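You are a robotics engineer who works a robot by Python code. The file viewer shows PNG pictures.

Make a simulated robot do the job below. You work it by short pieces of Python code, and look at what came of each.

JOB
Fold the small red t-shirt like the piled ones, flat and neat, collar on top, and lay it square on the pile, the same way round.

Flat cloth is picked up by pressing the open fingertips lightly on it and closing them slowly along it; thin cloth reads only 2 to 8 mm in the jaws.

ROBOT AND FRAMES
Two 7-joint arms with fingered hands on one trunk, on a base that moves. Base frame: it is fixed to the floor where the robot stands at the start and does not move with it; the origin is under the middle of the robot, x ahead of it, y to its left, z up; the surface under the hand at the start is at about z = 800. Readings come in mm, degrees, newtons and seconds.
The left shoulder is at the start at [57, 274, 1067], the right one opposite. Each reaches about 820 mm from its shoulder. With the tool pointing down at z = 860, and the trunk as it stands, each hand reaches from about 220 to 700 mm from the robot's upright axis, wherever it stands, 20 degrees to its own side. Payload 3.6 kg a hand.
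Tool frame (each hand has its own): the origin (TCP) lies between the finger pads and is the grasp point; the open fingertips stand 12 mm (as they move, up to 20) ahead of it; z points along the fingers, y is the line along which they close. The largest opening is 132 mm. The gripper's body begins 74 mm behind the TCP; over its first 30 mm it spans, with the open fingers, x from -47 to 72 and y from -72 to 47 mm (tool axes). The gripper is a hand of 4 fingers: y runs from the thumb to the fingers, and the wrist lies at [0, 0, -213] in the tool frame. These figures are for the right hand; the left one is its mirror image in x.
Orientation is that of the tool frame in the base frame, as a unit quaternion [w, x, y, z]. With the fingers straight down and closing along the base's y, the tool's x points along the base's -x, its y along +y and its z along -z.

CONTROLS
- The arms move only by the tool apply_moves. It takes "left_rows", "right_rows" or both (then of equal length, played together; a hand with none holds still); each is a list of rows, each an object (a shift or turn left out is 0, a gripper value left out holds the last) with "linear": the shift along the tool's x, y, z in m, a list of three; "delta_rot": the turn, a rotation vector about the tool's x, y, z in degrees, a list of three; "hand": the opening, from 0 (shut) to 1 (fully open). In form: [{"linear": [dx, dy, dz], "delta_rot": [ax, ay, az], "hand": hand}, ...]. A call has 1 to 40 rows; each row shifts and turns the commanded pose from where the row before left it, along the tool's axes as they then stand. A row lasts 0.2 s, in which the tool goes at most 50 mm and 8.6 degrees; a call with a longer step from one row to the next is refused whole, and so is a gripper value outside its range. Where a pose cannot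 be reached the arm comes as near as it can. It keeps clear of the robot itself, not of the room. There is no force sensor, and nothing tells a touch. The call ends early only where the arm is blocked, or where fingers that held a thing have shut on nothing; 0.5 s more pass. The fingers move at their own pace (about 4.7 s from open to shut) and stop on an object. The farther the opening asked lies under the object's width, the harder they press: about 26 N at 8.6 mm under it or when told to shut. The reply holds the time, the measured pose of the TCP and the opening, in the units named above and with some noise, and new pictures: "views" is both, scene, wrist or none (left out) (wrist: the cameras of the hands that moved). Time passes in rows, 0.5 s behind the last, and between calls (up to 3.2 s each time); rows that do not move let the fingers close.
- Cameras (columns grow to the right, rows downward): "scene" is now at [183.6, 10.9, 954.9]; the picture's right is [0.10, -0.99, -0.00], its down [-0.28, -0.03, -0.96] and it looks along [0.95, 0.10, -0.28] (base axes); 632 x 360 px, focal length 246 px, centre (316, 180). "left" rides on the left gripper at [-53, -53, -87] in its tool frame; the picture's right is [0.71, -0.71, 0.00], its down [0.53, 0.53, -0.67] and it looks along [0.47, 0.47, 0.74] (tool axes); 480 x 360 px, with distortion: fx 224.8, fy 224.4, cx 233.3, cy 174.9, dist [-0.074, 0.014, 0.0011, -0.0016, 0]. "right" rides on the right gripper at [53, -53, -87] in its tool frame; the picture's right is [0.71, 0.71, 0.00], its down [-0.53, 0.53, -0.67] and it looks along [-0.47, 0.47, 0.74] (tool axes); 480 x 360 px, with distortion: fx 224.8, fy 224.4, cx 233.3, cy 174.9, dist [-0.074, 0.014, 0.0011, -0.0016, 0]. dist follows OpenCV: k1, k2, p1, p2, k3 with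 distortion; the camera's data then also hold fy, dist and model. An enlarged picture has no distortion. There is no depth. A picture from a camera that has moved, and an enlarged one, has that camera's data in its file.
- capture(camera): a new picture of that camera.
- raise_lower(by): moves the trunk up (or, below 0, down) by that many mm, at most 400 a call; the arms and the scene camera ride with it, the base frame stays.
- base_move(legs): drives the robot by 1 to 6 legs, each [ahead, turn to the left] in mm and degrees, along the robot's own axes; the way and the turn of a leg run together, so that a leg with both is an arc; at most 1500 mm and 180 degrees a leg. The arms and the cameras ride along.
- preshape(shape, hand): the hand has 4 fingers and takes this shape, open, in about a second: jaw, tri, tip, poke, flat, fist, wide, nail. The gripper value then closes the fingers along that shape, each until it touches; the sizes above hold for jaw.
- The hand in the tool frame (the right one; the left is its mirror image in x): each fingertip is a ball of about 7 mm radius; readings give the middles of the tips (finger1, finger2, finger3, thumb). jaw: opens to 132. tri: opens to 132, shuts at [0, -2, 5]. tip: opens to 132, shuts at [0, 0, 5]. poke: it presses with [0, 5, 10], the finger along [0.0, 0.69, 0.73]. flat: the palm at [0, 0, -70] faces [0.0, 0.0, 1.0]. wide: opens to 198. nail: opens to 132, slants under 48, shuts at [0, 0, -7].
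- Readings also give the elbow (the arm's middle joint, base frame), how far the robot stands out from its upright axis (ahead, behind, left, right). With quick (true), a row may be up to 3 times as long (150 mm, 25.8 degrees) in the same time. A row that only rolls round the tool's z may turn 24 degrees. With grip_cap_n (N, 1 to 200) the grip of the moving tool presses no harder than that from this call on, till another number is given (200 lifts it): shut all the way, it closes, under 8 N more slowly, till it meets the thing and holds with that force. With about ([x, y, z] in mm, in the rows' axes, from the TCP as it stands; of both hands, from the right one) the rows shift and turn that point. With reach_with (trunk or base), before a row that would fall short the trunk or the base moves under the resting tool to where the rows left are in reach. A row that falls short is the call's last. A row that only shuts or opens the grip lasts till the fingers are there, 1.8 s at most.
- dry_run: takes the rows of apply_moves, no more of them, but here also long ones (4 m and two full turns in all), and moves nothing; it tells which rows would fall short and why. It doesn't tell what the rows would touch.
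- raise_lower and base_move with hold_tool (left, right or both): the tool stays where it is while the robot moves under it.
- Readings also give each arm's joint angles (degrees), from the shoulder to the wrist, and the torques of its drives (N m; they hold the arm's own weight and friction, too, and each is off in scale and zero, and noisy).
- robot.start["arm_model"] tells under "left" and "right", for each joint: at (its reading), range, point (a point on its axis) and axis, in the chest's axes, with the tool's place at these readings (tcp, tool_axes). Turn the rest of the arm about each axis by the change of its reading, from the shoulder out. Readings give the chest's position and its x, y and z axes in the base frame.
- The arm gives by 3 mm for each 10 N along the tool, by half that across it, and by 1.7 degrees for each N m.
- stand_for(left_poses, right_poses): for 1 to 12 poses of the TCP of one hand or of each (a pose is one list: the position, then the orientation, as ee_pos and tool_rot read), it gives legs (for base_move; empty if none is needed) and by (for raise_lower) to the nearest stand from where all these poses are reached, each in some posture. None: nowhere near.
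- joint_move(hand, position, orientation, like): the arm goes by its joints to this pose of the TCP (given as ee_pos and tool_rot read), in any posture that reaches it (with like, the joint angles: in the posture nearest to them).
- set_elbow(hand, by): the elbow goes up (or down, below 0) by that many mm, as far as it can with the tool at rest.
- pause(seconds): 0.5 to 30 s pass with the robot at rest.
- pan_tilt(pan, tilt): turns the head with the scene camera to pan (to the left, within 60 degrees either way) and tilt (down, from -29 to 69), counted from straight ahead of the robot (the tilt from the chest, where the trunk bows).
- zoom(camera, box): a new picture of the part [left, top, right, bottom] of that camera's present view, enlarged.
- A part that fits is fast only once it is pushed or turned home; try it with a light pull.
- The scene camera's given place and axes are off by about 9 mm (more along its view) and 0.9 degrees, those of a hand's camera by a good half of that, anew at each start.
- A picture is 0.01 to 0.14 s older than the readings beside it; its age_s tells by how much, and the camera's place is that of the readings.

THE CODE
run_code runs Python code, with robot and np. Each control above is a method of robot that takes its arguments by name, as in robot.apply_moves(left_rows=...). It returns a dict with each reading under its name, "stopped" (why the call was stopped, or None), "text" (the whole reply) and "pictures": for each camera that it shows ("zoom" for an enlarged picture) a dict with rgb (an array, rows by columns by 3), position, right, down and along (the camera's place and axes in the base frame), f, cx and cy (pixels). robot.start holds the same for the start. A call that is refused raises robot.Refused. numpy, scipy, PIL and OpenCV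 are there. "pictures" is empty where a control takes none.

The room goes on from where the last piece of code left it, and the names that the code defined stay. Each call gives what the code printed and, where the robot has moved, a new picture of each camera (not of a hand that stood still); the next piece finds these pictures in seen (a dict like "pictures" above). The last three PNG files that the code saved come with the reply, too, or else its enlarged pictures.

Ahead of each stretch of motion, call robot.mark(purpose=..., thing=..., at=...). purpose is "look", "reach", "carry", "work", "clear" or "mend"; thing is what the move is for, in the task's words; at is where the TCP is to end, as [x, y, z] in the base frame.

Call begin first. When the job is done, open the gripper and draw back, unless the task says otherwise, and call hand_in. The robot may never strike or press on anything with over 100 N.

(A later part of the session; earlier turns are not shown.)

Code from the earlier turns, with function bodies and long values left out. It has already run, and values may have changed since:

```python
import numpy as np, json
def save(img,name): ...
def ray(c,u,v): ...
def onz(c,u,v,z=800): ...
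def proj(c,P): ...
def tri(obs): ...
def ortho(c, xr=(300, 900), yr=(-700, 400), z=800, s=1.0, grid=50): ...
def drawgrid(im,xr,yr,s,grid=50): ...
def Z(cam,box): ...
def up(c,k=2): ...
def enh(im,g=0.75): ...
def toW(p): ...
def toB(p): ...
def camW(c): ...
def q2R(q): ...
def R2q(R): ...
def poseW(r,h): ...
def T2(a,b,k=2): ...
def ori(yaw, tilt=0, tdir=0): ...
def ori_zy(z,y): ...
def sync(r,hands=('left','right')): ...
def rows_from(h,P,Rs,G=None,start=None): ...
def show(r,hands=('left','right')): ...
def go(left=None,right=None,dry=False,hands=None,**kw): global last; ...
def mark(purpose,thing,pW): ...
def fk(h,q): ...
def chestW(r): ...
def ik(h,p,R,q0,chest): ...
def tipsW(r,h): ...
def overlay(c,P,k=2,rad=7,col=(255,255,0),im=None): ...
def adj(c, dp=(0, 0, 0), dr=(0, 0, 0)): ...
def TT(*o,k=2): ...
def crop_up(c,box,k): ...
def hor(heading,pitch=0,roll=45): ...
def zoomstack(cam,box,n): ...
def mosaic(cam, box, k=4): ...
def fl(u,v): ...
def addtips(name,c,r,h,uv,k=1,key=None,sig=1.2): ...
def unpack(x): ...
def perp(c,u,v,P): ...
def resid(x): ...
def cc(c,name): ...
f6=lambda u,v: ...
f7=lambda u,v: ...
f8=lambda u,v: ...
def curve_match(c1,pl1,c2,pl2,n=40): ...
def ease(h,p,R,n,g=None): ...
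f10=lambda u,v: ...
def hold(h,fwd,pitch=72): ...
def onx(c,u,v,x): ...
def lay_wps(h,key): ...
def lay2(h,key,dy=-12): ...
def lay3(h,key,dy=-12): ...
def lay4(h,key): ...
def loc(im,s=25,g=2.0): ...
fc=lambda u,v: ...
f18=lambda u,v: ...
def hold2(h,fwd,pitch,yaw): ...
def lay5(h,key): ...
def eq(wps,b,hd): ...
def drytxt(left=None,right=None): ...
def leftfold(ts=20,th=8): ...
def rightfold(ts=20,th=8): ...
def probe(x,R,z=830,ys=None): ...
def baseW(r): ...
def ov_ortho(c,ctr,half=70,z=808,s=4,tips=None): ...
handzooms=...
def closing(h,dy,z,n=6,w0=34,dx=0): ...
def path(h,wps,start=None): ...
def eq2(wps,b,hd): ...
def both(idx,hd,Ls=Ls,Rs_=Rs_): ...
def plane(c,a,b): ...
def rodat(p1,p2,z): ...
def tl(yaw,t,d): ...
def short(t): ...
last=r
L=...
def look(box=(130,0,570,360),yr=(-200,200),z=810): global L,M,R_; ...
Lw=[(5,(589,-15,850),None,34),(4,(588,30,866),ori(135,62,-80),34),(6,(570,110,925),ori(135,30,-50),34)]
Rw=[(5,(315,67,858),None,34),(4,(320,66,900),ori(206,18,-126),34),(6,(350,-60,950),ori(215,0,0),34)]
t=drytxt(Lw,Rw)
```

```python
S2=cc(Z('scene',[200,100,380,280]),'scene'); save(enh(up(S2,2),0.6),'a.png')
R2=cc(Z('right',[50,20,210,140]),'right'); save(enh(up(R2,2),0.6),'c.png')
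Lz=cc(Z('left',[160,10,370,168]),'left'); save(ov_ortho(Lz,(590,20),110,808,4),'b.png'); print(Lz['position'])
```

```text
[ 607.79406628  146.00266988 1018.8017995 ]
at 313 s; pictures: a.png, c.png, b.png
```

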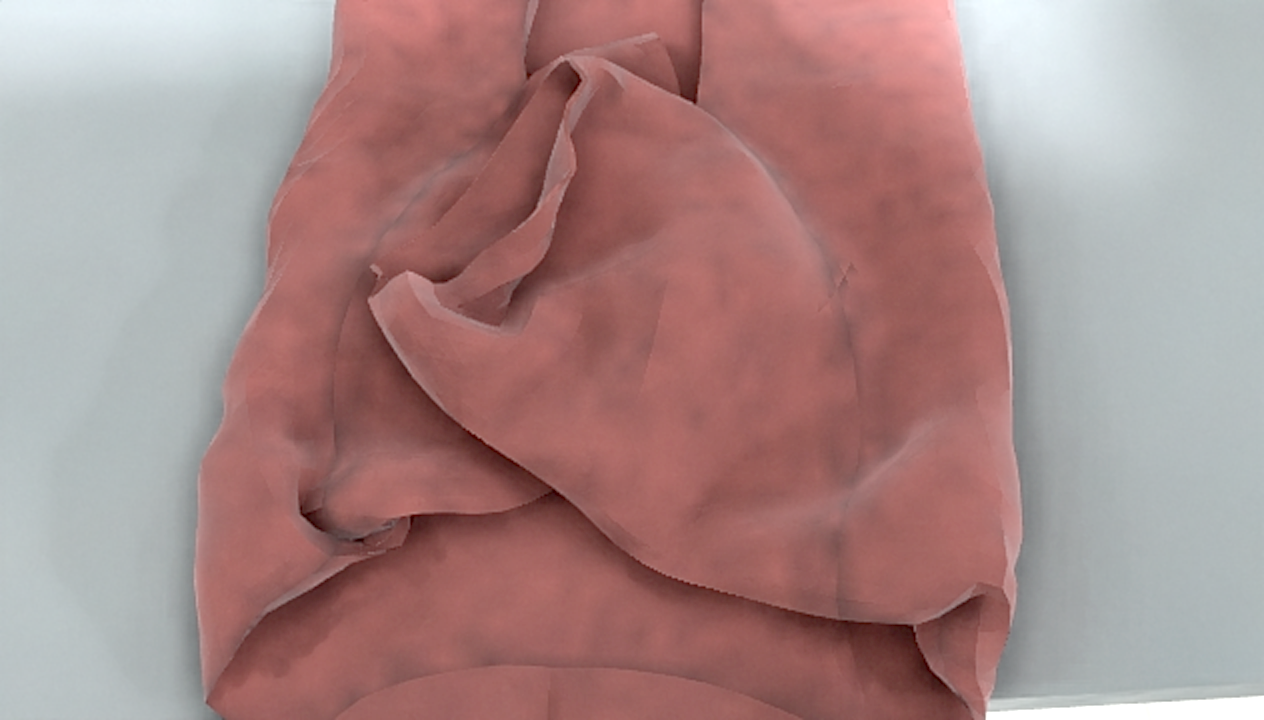

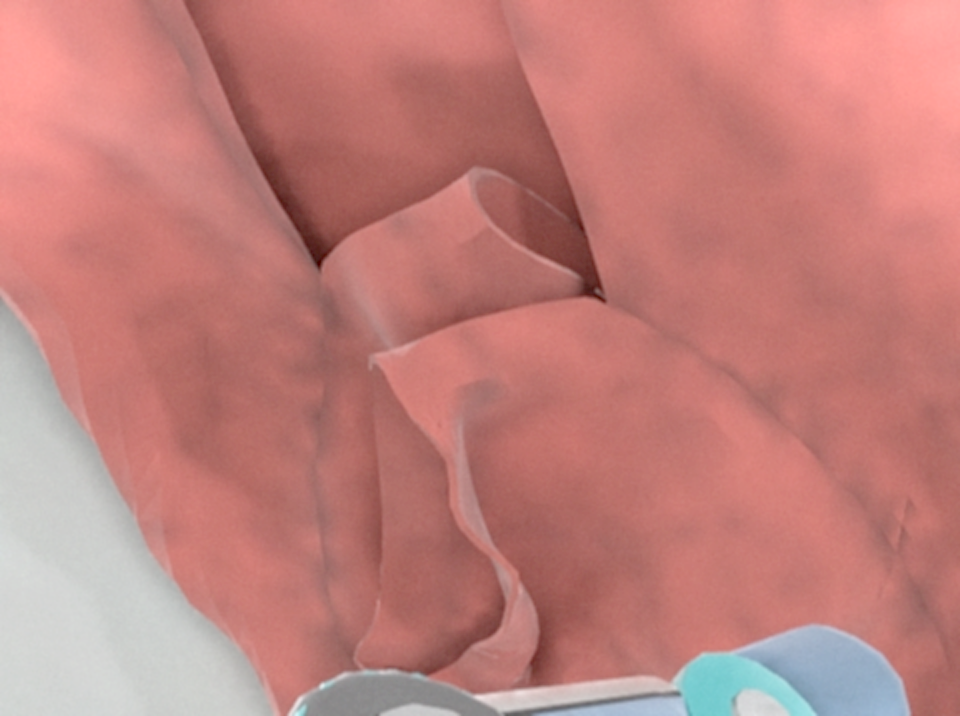

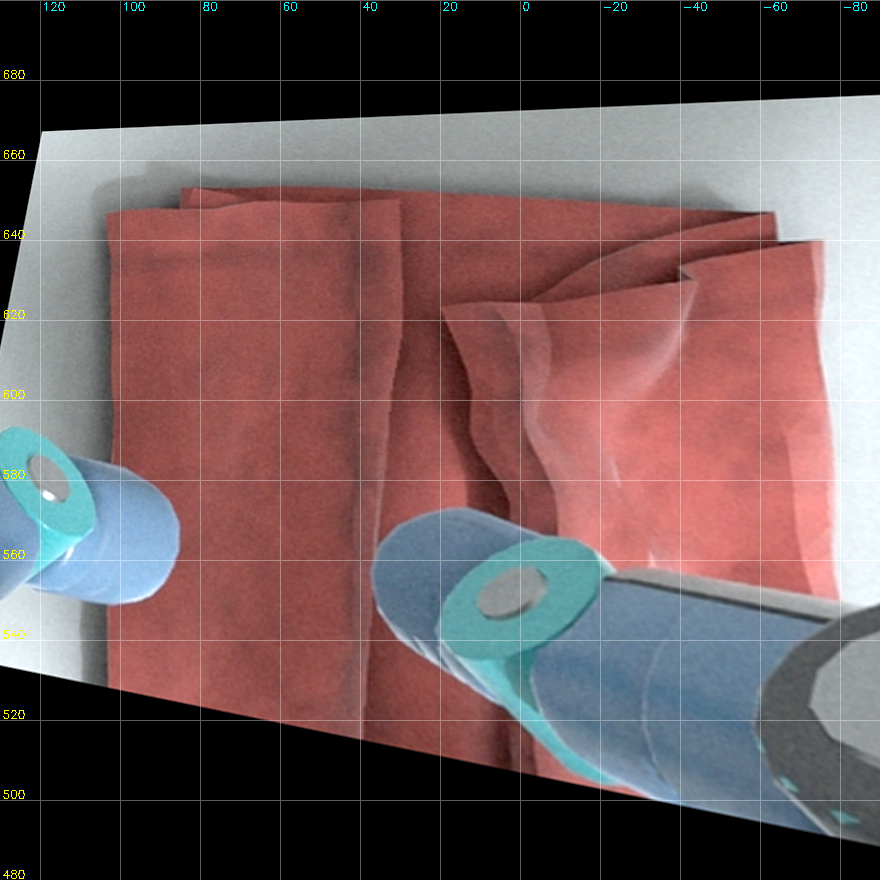

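```python
print('left cuff corner',TT((S2,657,35),(R2,475,168)))
print('right cuff corner',TT((S2,565,57),(R2,372,357)))
print('armpit r',TT((S2,695,102),(R2,605,302)))
print('armpit l',TT((S2,527,77),(R2,320,268)))
print('mark',TT((S2,852,266),(R2,910,500)))
print('cuff mid',TT((S2,560,185),(R2,460,520)),TT((S2,550,245),(R2,535,610)))
Lf=cc(Z('left',[200,230,320,350]),'left'); save(enh(up(Lf,2),0.6),'c.png')
```

```text
left cuff corner (array([400.1,  13.9, 827.9]), array([1., 1.]))
right cuff corner (array([380.8,  36.1, 839.8]), array([1.5, 1.5]))
armpit r (array([378.8,   3.8, 825.2]), array([1.2, 1.2]))
armpit l (array([391. ,  48.6, 821.4]), array([0.5, 0.5]))
mark (array([333.9, -34.2, 815.6]), array([1.9, 1.9]))
cuff mid (array([350.3,  39. , 829.9]), array([4.2, 4.2])) (array([331.7,  37.8, 829.1]), array([1.4, 1.4]))
at 313 s; pictures: c.png
```

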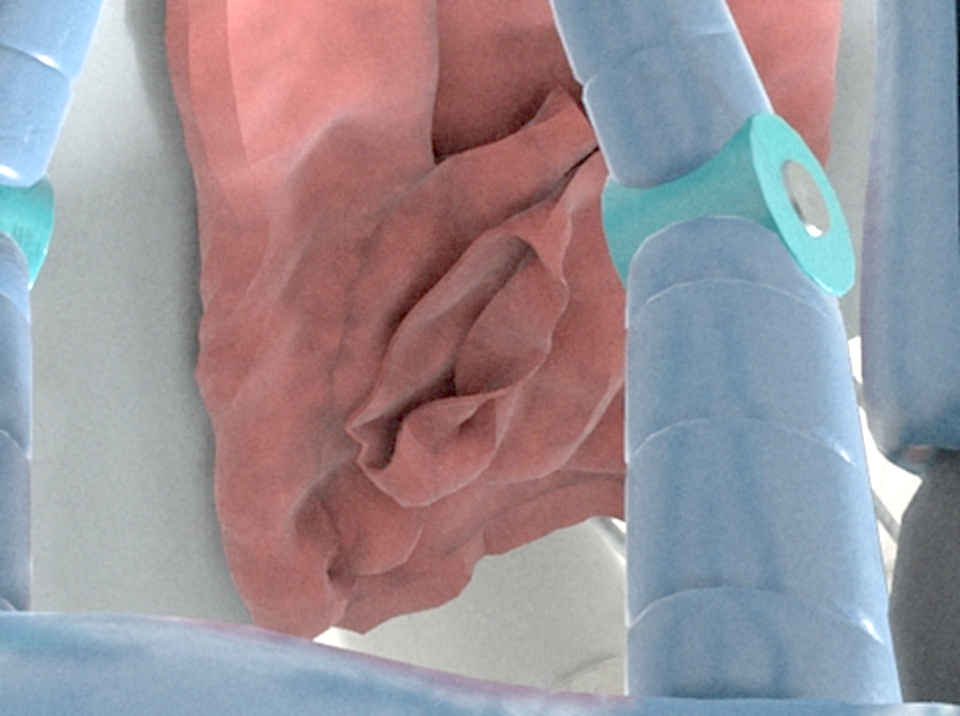

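```python
Rw=[(4,(342,-8,880),ori(208),34),(3,(345,4,838),ori(205),34),(5,(356,46,826),ori(205),34),(2,(358,52,821),ori(205),34)]
Lw=[(14,(612,92,885),ori(135,8,-20),34)]
t=drytxt(Lw,Rw);print(t)
if 'every row' in t:
    mark('work','red t-shirt, right sleeve',(358,52,821))
    r=go(left=Lw,right=Rw); look()
```

```text
every row is in reach
left 14 rows, max step 4.3 mm 1.7 deg
right 14 rows, max step 25.9 mm 1.8 deg
t 316.3 stopped None
left p [611.   91.7 886.8] err [-1.  -0.3  1.8] z [ 0.13 -0.05 -0.99] y [-0.7   0.7  -0.12] w 33.0 q [80.0, 18.0, -73.0, 58.0, -103.0, 77.0, 5.0] elb [ 376.  300. 1135.]
right p [357.5  52.  822.6] err [-0.5  0.   1.6] z [-0. -0. -1.] y [-0.9  -0.43  0.  ] w 34.5 q [84.0, 14.0, -96.0, 99.0, -102.0, 70.0, 85.0] elb [ 422. -209. 1144.]
chest [  55.   -0. 1178.]
at 317 s; pictures: scene, right, left, a.png, b.png, c.png
```

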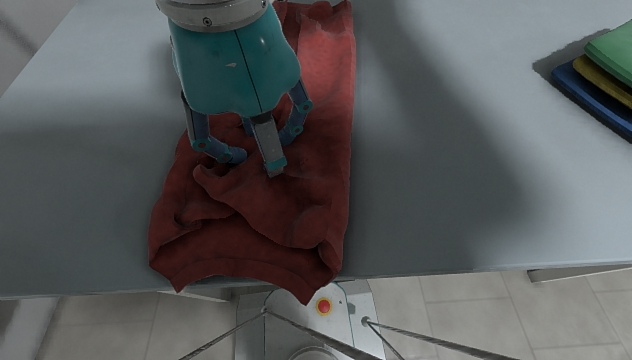

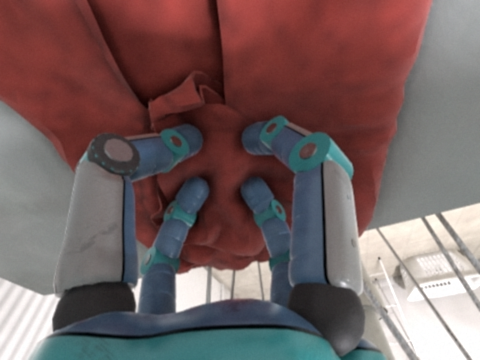

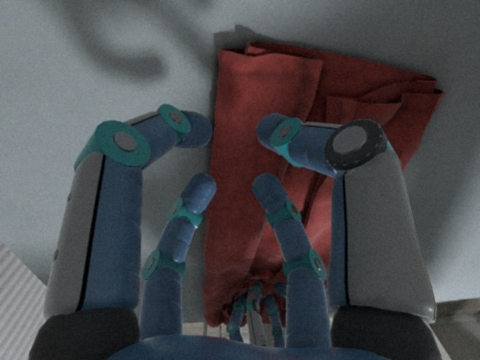

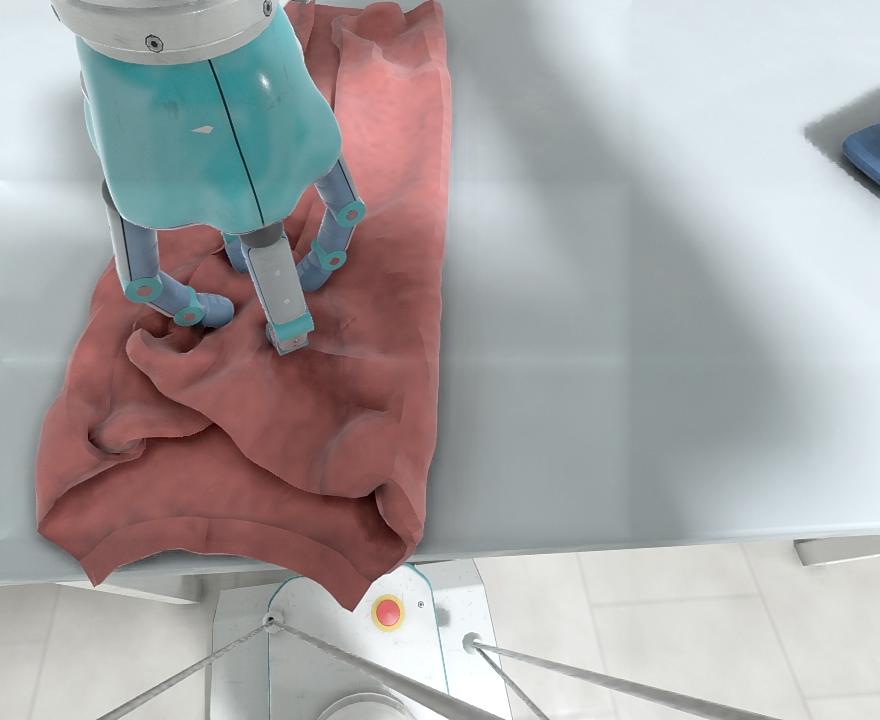

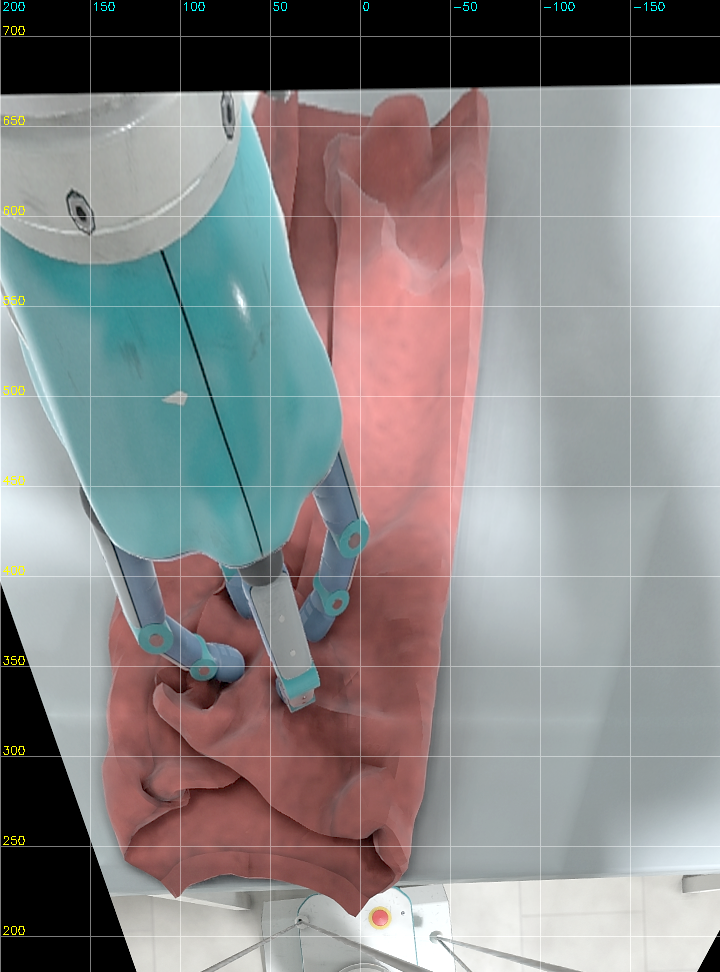

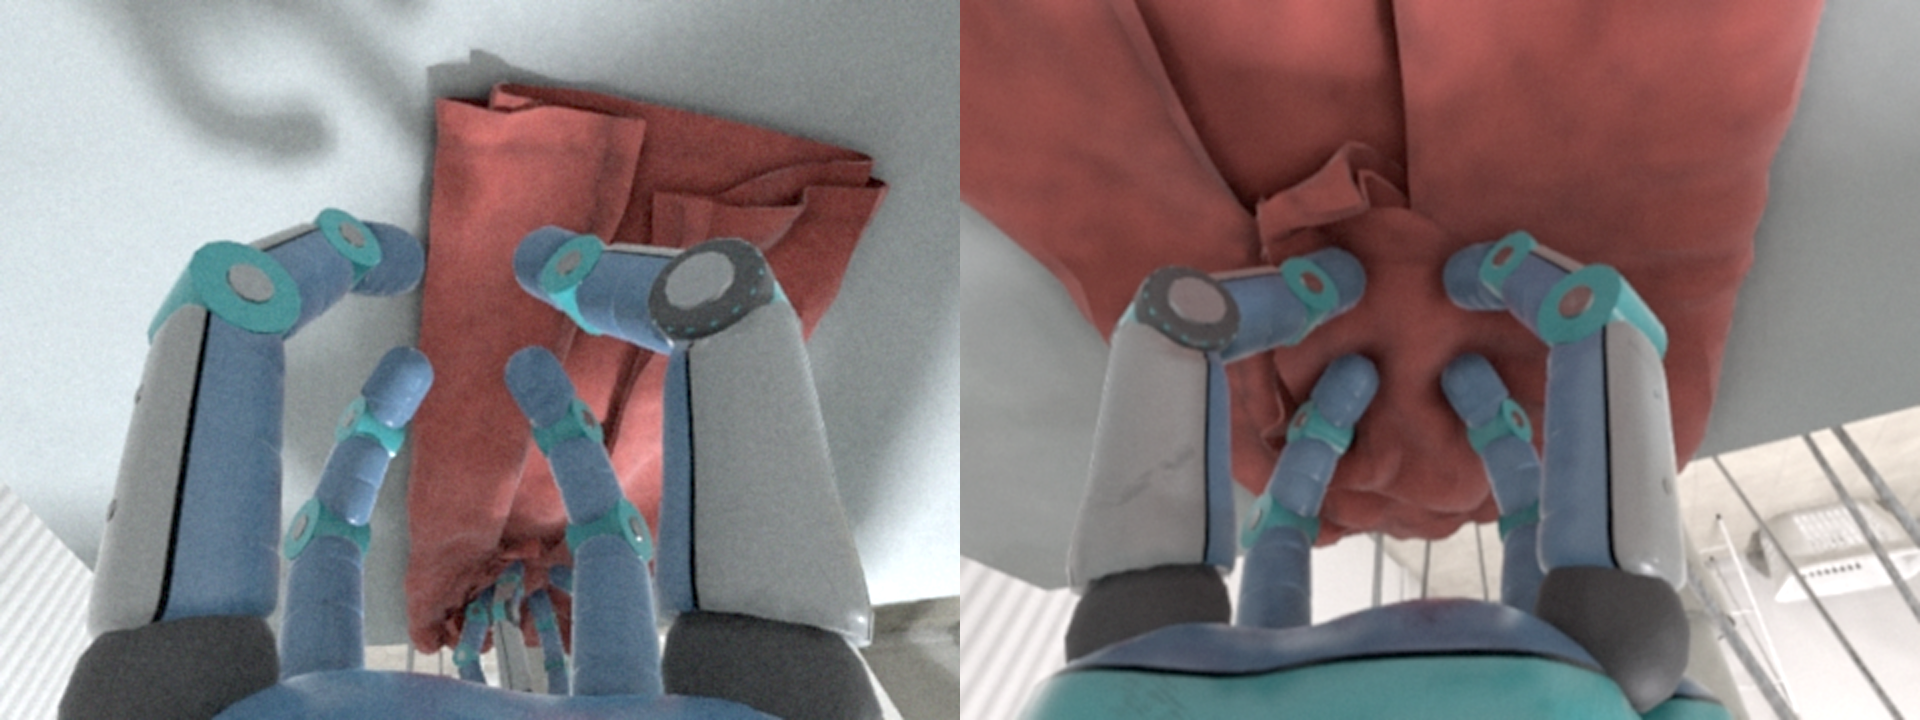

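```python
Rw=[(9,(339,10,821.3),ori(212),34)]
mark('mend','red t-shirt',(339,10,821))
r=go(right=Rw); look()
```

```text
right 9 rows, max step 5.1 mm 0.8 deg
t 318.8 stopped None
right p [339.1  11.2 823. ] err [0.1 1.2 1.7] z [-0. -0. -1.] y [-0.85 -0.53  0.  ] w 34.9 q [85.0, 19.0, -99.0, 110.0, -105.0, 68.0, 84.0] elb [ 428. -237. 1154.]
chest [  55.   -0. 1178.]
at 320 s; pictures: scene, right, a.png, b.png, c.png
```

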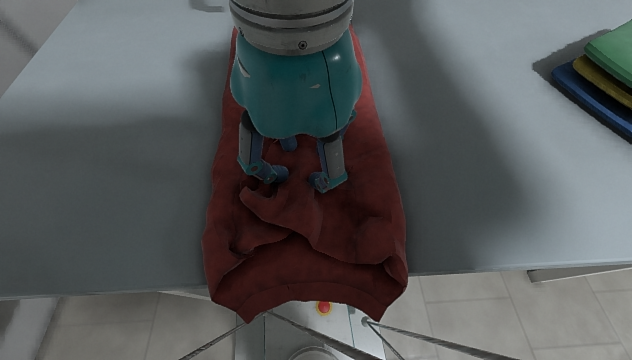

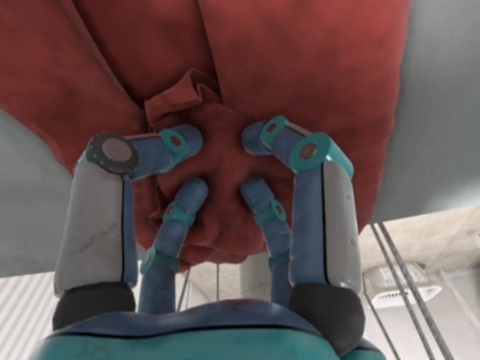

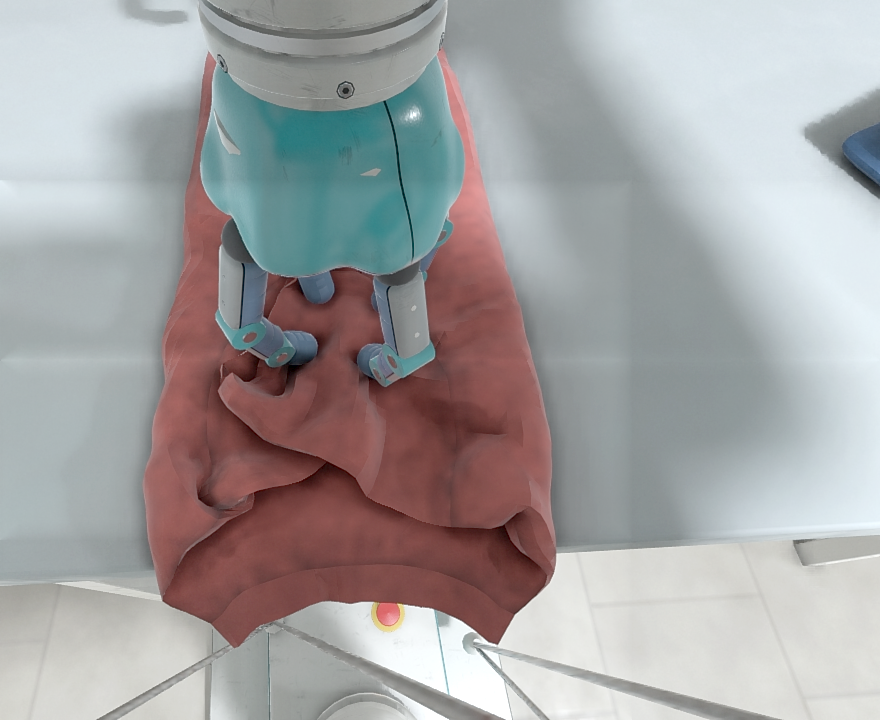

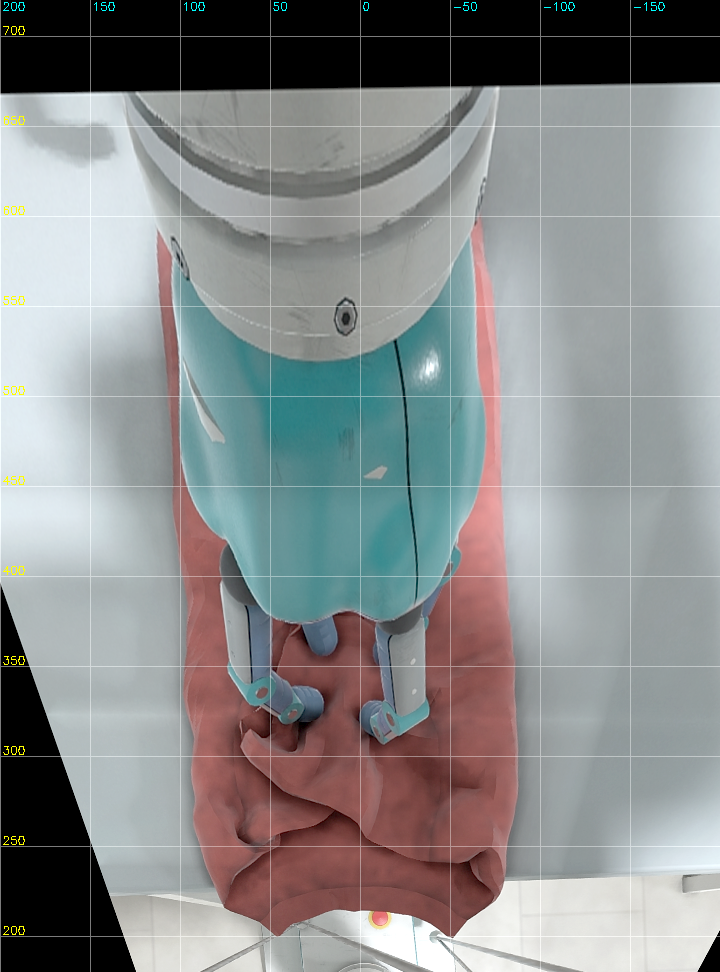

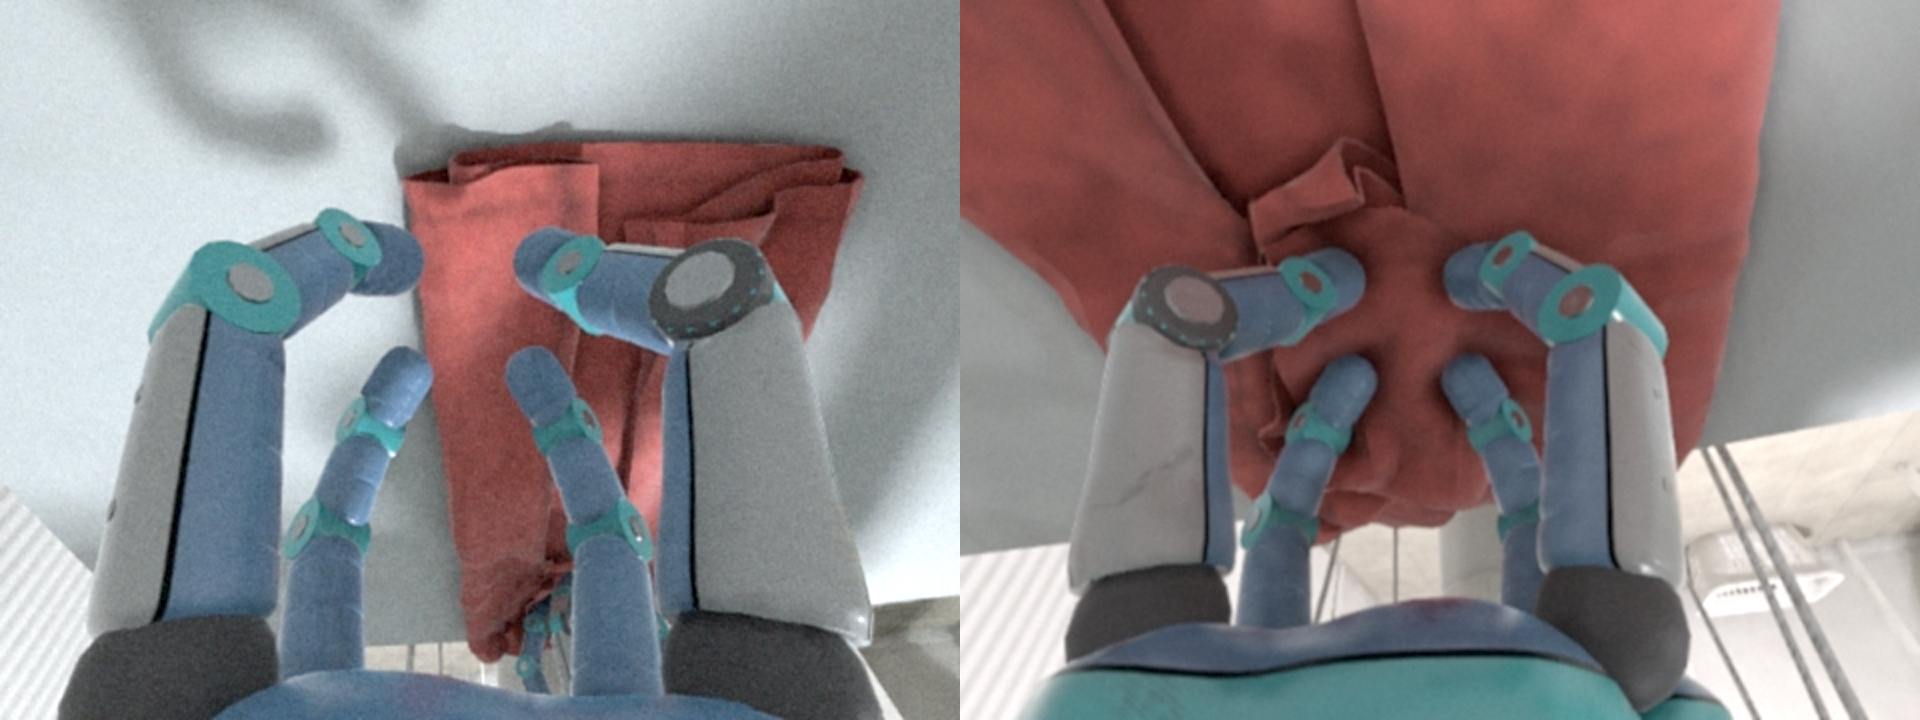

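```python
Lz=cc(Z('left',[170,30,460,248]),'left'); save(ov_ortho(Lz,(590,25),110,810,4),'b.png')
b0,_=baseW(last)
for yl,yr in ((90,-46),(94,-50)):
  for tl_ in (0,3):
    print(yl,yr,tl_,short(drytxt(left=[(3,(610,yl,860),ori(138,3,-20)),(3,(608,yl,815.5),ori(138,tl_,-20))],right=[(3,(600,yr,880),ori(228)),(3,(610,yr,815.5),ori(228))])))
```

```text
90 -46 0 ok
90 -46 3 ok
94 -50 0 ok
94 -50 3 ok
at 324 s; pictures: scene, b.png
```

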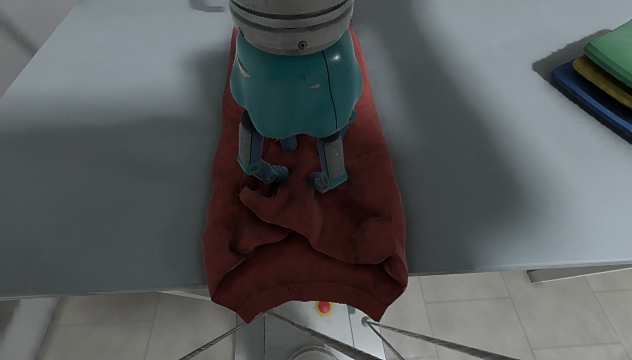

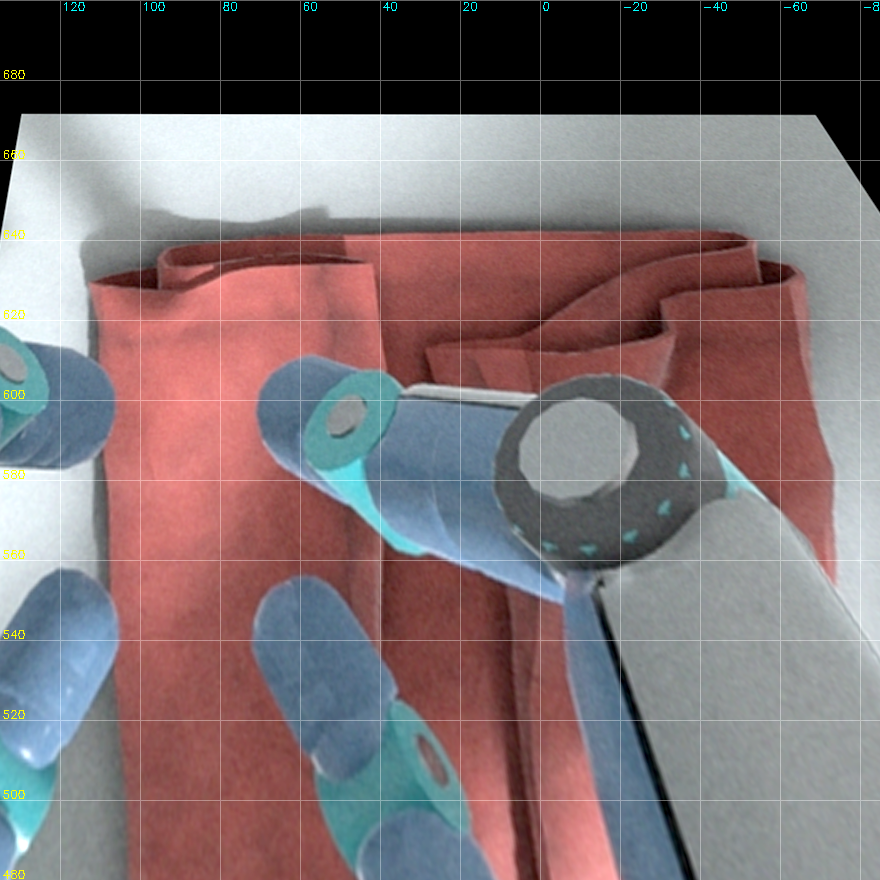

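```python
def hh(h,tilt,yaw=3,inw=0):
    # hand leaning forward by tilt toward heading yaw, camera on the far/top side; inw: turned inward
    s=-1 if h=='left' else 1
    return ori((135 if h=='left' else 225)+yaw+s*inw,tilt,yaw+s*inw)
for bx in (-170,-200,-240):
    b=(bx,-2+(bx-50)*0.0945)
    Lw=[(3,(425,77,985),hh('left',25)),(3,(330,72,930),hh('left',55)),(3,(250,68,860),hh('left',85)),(3,(200,66,860),hh('left',75)),(3,(175,65,822),hh('left',62,3,6)),(3,(222,67,806),hh('left',62,3,6))]
    Rw=[(3,(425,-48,985),hh('right',25)),(3,(330,-53,930),hh('right',55)),(3,(250,-57,860),hh('right',85)),(3,(200,-59,860),hh('right',75)),(3,(175,-60,822),hh('right',62,3,6)),(3,(222,-58,806),hh('right',62,3,6))]
    print(bx,drytxt(eq2(Lw,b,5.4),eq2(Rw,b,5.4))[:600])
```

```text
-170 right hand would fall short: row 9, 10, 11, 12, 13 (row 9: the arm would meet the robot's body; short by 4.0 mm and 2.0 degrees; another posture of the arm reaches the last pose; with reach_with the robot looks for a place from which the rows are in reach)
-200 every row is in reach
-240 every row is in reach
at 328 s; pictures: scene
```

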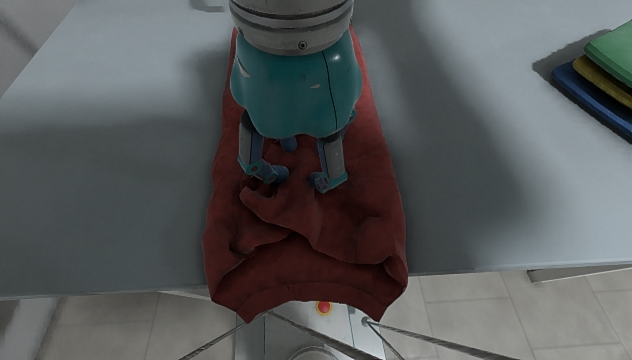

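```python
Rw=[(3,(342,9,862),ori(213),34),(8,(598,-37,872),ori(226),34),(3,(611,-38,835),ori(228),34),(3,(612,-38,816.3),ori(228),34)]
Lw=[(11,(612,89,868),ori(137,4,-20),34),(3,(613,88,836),ori(138,3,-20),34),(3,(613,88,817),ori(138,2,-20),34)]
t=drytxt(Lw,Rw);print(t)
P,_,_=path('right',Rw); print(np.linalg.norm(np.diff(P,axis=0),axis=1).max())
if 'every row' in t:
    mark('reach','red t-shirt, hem',(612,-38,816))
    r=go(left=Lw,right=Rw); Lc,Rc=handzooms('a.png'); print(tipsW(r,'left').round(1),tipsW(r,'right').round(1))
    M=cc(mosaic('scene',[130,0,570,360],2.0),'scene'); save(enh(ortho(M,(170,720),(-200,200),810,1.8),0.6),'b.png')
```

```text
every row is in reach
46.065126671077124
left 17 rows, max step 13.0 mm 0.5 deg
right 17 rows, max step 46.1 mm 1.6 deg
t 335.2 stopped None
left p [612.   87.9 820.6] err [-1.  -0.1  3.6] z [ 0.03 -0.01 -1.  ] y [-0.75  0.66 -0.03] w 33.0 q [77.0, 6.0, -74.0, 34.0, -101.0, 75.0, -4.0] elb [ 366.  238. 1106.]
right p [612.  -38.2 817.5] err [ 0.  -0.2  1.2] z [-0. -0. -1.] y [-0.67 -0.74  0.  ] w 33.8 q [80.0, 17.0, -91.0, 49.0, -86.0, 70.0, 4.0] elb [ 423. -233. 1130.]
chest [ 5.400e+01 -1.000e+00  1.179e+03]
[[627.9 105.2 815.5]
 [594.8 103.2 814. ]
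 [596.3  70.6 815.7]
 [628.9  71.8 816.8]] [[629.8 -53.4 812.7]
 [597.  -54.6 812.1]
 [595.7 -22.4 812.1]
 [627.5 -20.8 813. ]]
at 337 s; pictures: scene, right, left, a.png, b.png
```

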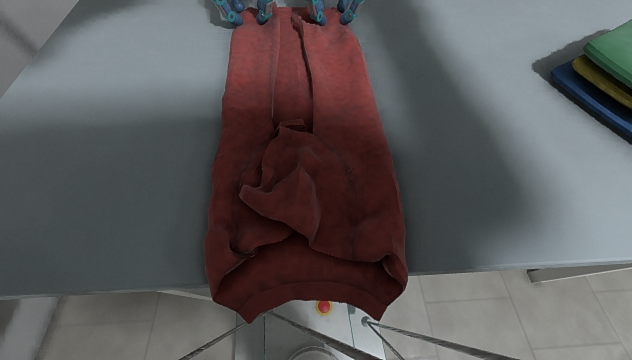

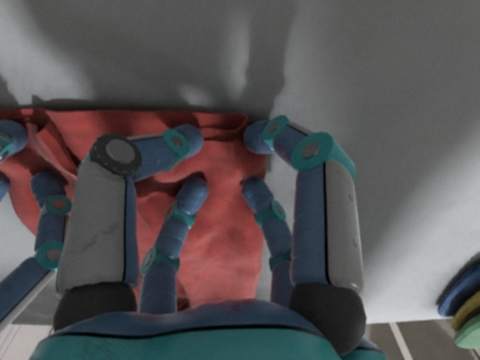

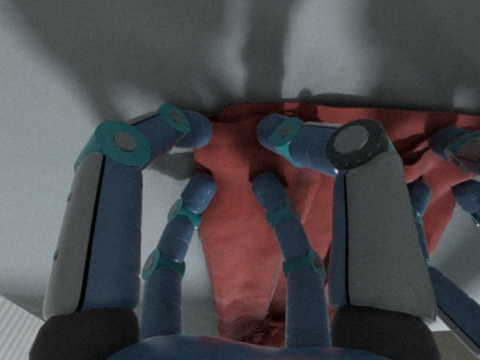

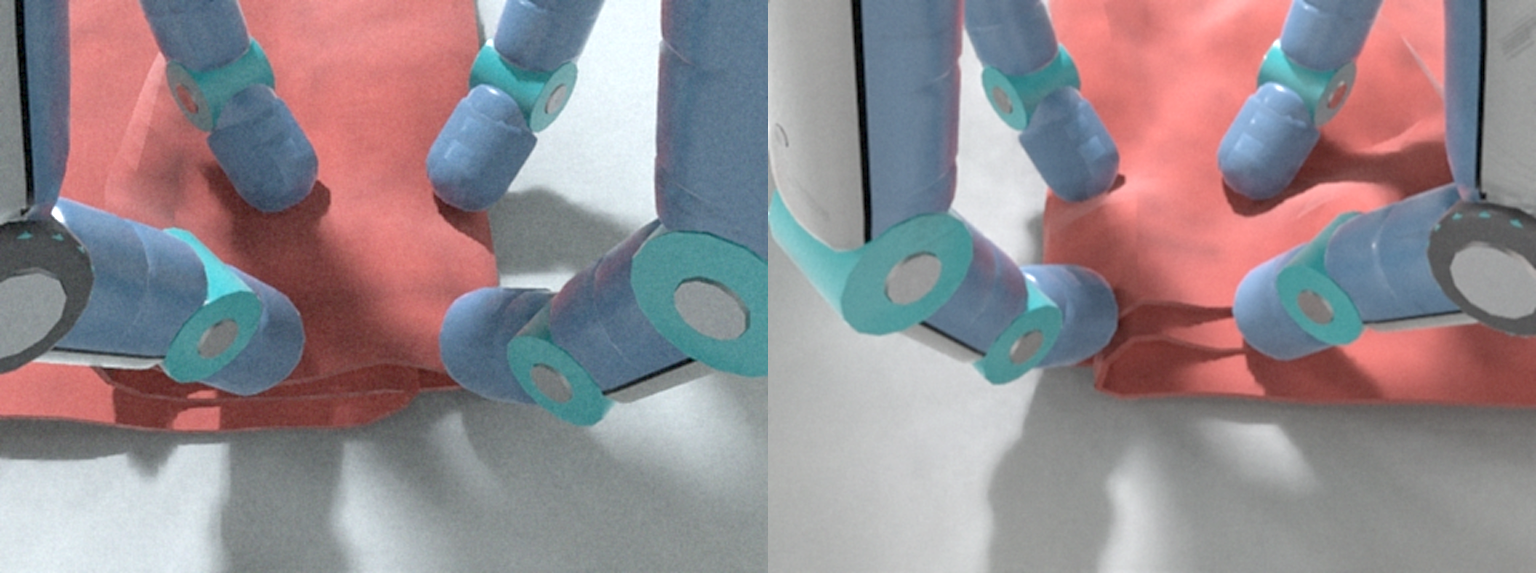

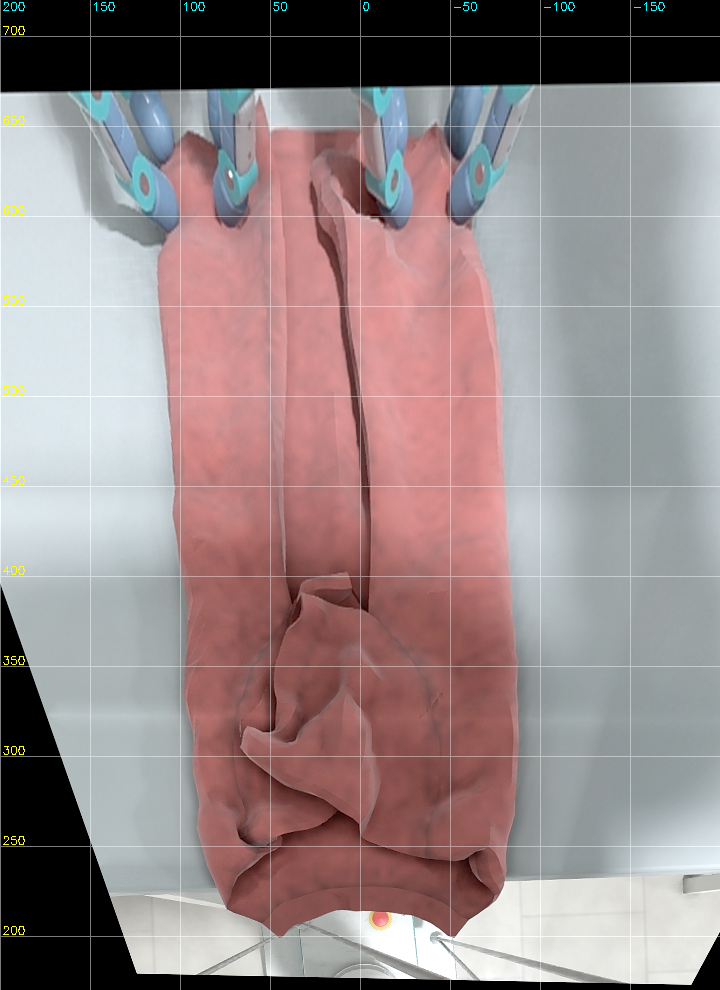

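```python
mark('reach','red t-shirt, hem',(606,-38,815))
r=go(left=[(1,(612,88,816.3),None,34),(6,(606,87,816.3),None,0),(2,(606,87,816.3),None,0)],right=[(1,(612,-38,815),None,34),(6,(606,-37,815),None,0),(2,(606,-37,815),None,0)])
mark('work','red t-shirt, hem',(585,-38,850))
r=go(left=[(5,(586,86,852),hh('left',6),0)],right=[(5,(586,-38,850),hh('right',6),0)])
Lc,Rc=handzooms('a.png',box=(80,20,400,260))
S3=cc(Z('scene',[200,0,390,108]),'scene'); save(enh(up(S3,2),0.6),'b.png')
```

```text
left 9 rows, max step 1.3 mm 0.0 deg
right 9 rows, max step 1.5 mm 0.0 deg
t 338.8 stopped None
left p [606.3  87.6 821.1] err [0.3 0.6 4.8] z [ 0.03 -0.01 -1.  ] y [-0.75  0.66 -0.03] w 1.7 q [77.0, 8.0, -75.0, 39.0, -101.0, 75.0, -1.0] elb [ 368.  249. 1105.]
right p [607.8 -38.  817.5] err [ 1.8 -1.   2.5] z [ 0.   -0.01 -1.  ] y [-0.67 -0.74  0.  ] w 4.1 q [80.0, 18.0, -91.0, 52.0, -87.0, 69.0, 6.0] elb [ 424. -238. 1132.]
chest [  54.   -0. 1178.]
left 5 rows, max step 8.2 mm 0.8 deg
right 5 rows, max step 8.1 mm 1.2 deg
t 340.4 stopped None
left p [585.5  86.4 853.1] err [-0.5  0.4  1.1] z [ 0.1   0.01 -0.99] y [-0.74  0.67 -0.07] w 1.7 q [78.0, 17.0, -76.0, 61.0, -105.0, 77.0, 13.0] elb [ 373.  297. 1121.]
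right p [586.3 -38.2 849.4] err [ 0.3 -0.2 -0.6] z [ 0.1   0.   -0.99] y [-0.66 -0.75 -0.07] w 4.2 q [84.0, 27.0, -93.0, 72.0, -93.0, 66.0, 21.0] elb [ 431. -275. 1167.]
chest [  55.   -0. 1178.]
at 341 s; pictures: scene, right, left, a.png, b.png
```

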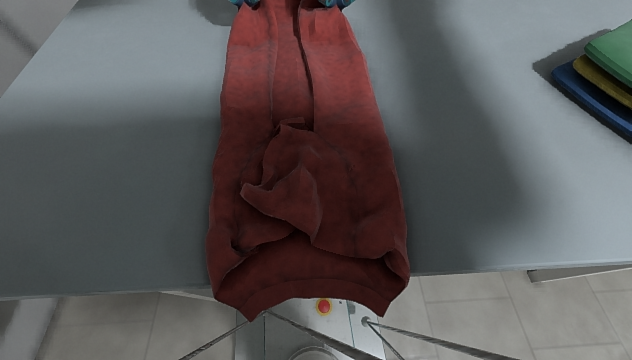

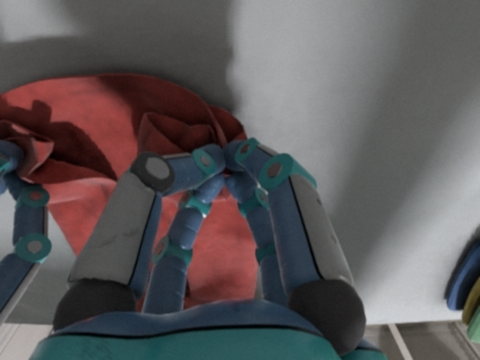

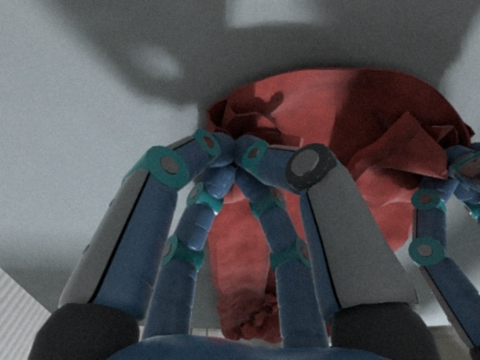

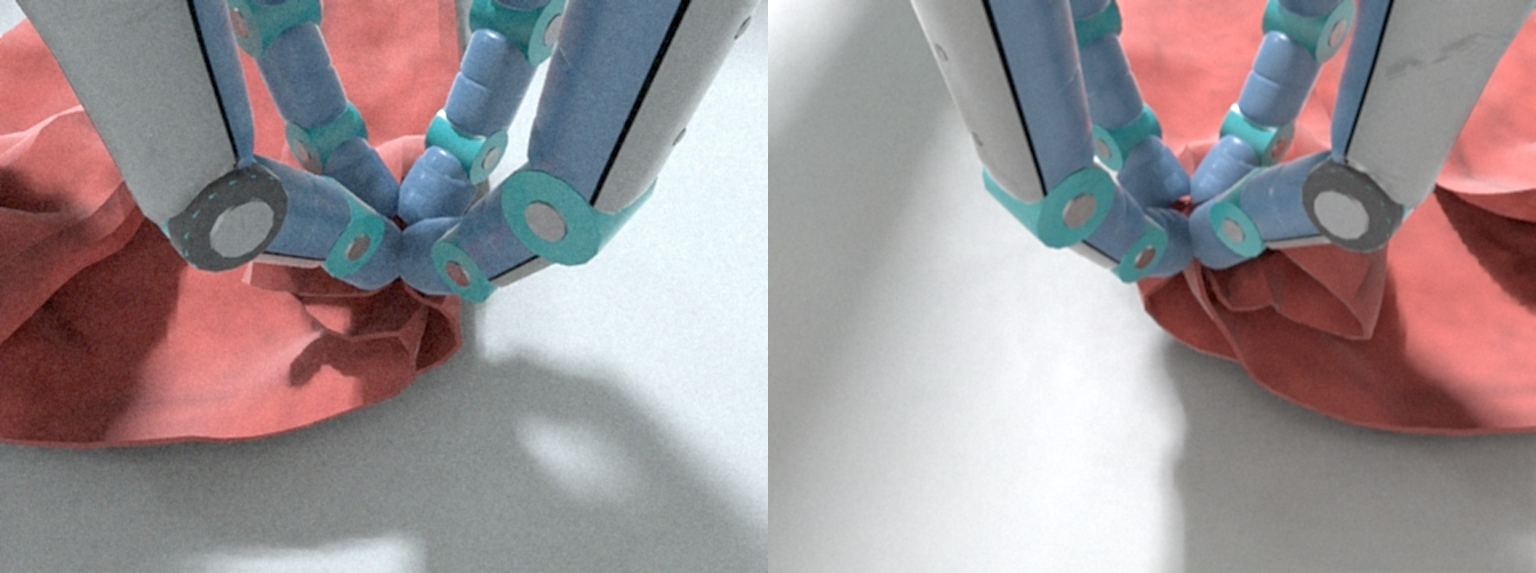

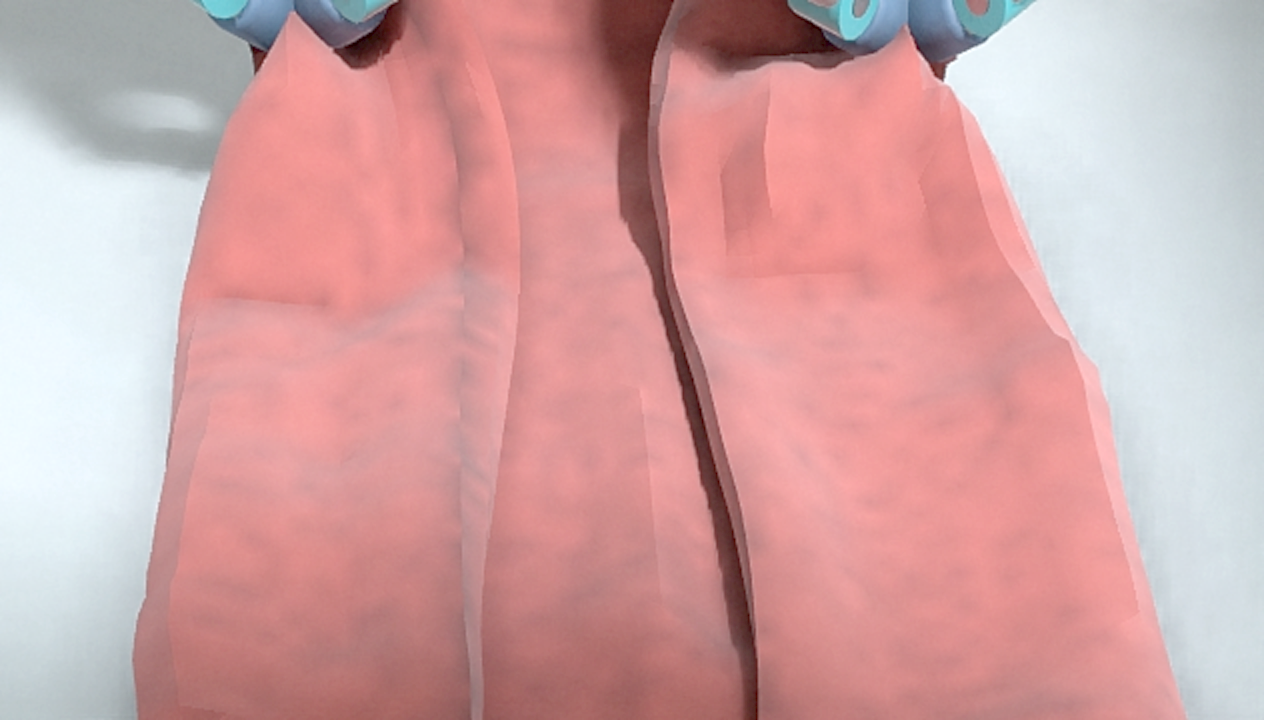

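```python
Lw=[(12,(432,73,982),hh('left',22),0)]; Rw=[(12,(438,-53,980),hh('right',22),0)]
t=drytxt(Lw,Rw);print(t)
if 'every row' in t:
    mark('work','red t-shirt, hem',(438,-53,980))
    r=go(left=Lw,right=Rw); look()
```

```text
every row is in reach
left 12 rows, max step 16.8 mm 1.3 deg
right 12 rows, max step 16.5 mm 1.3 deg
t 343.9 stopped None
left p [432.1  72.8 983.5] err [ 0.1 -0.2  1.5] z [ 0.37  0.02 -0.93] y [-0.69  0.67 -0.26] w 1.7 q [84.0, 31.0, -72.0, 120.0, -114.0, 95.0, 57.0] elb [ 372.  358. 1182.]
right p [438.4 -53.2 979.1] err [ 0.4 -0.2 -0.9] z [ 0.37  0.02 -0.93] y [-0.62 -0.74 -0.26] w 4.4 q [101.0, 41.0, -92.0, 127.0, -107.0, 77.0, 68.0] elb [ 419. -320. 1280.]
chest [  55.   -0. 1179.]
at 344 s; pictures: scene, right, left, a.png, b.png, c.png
```

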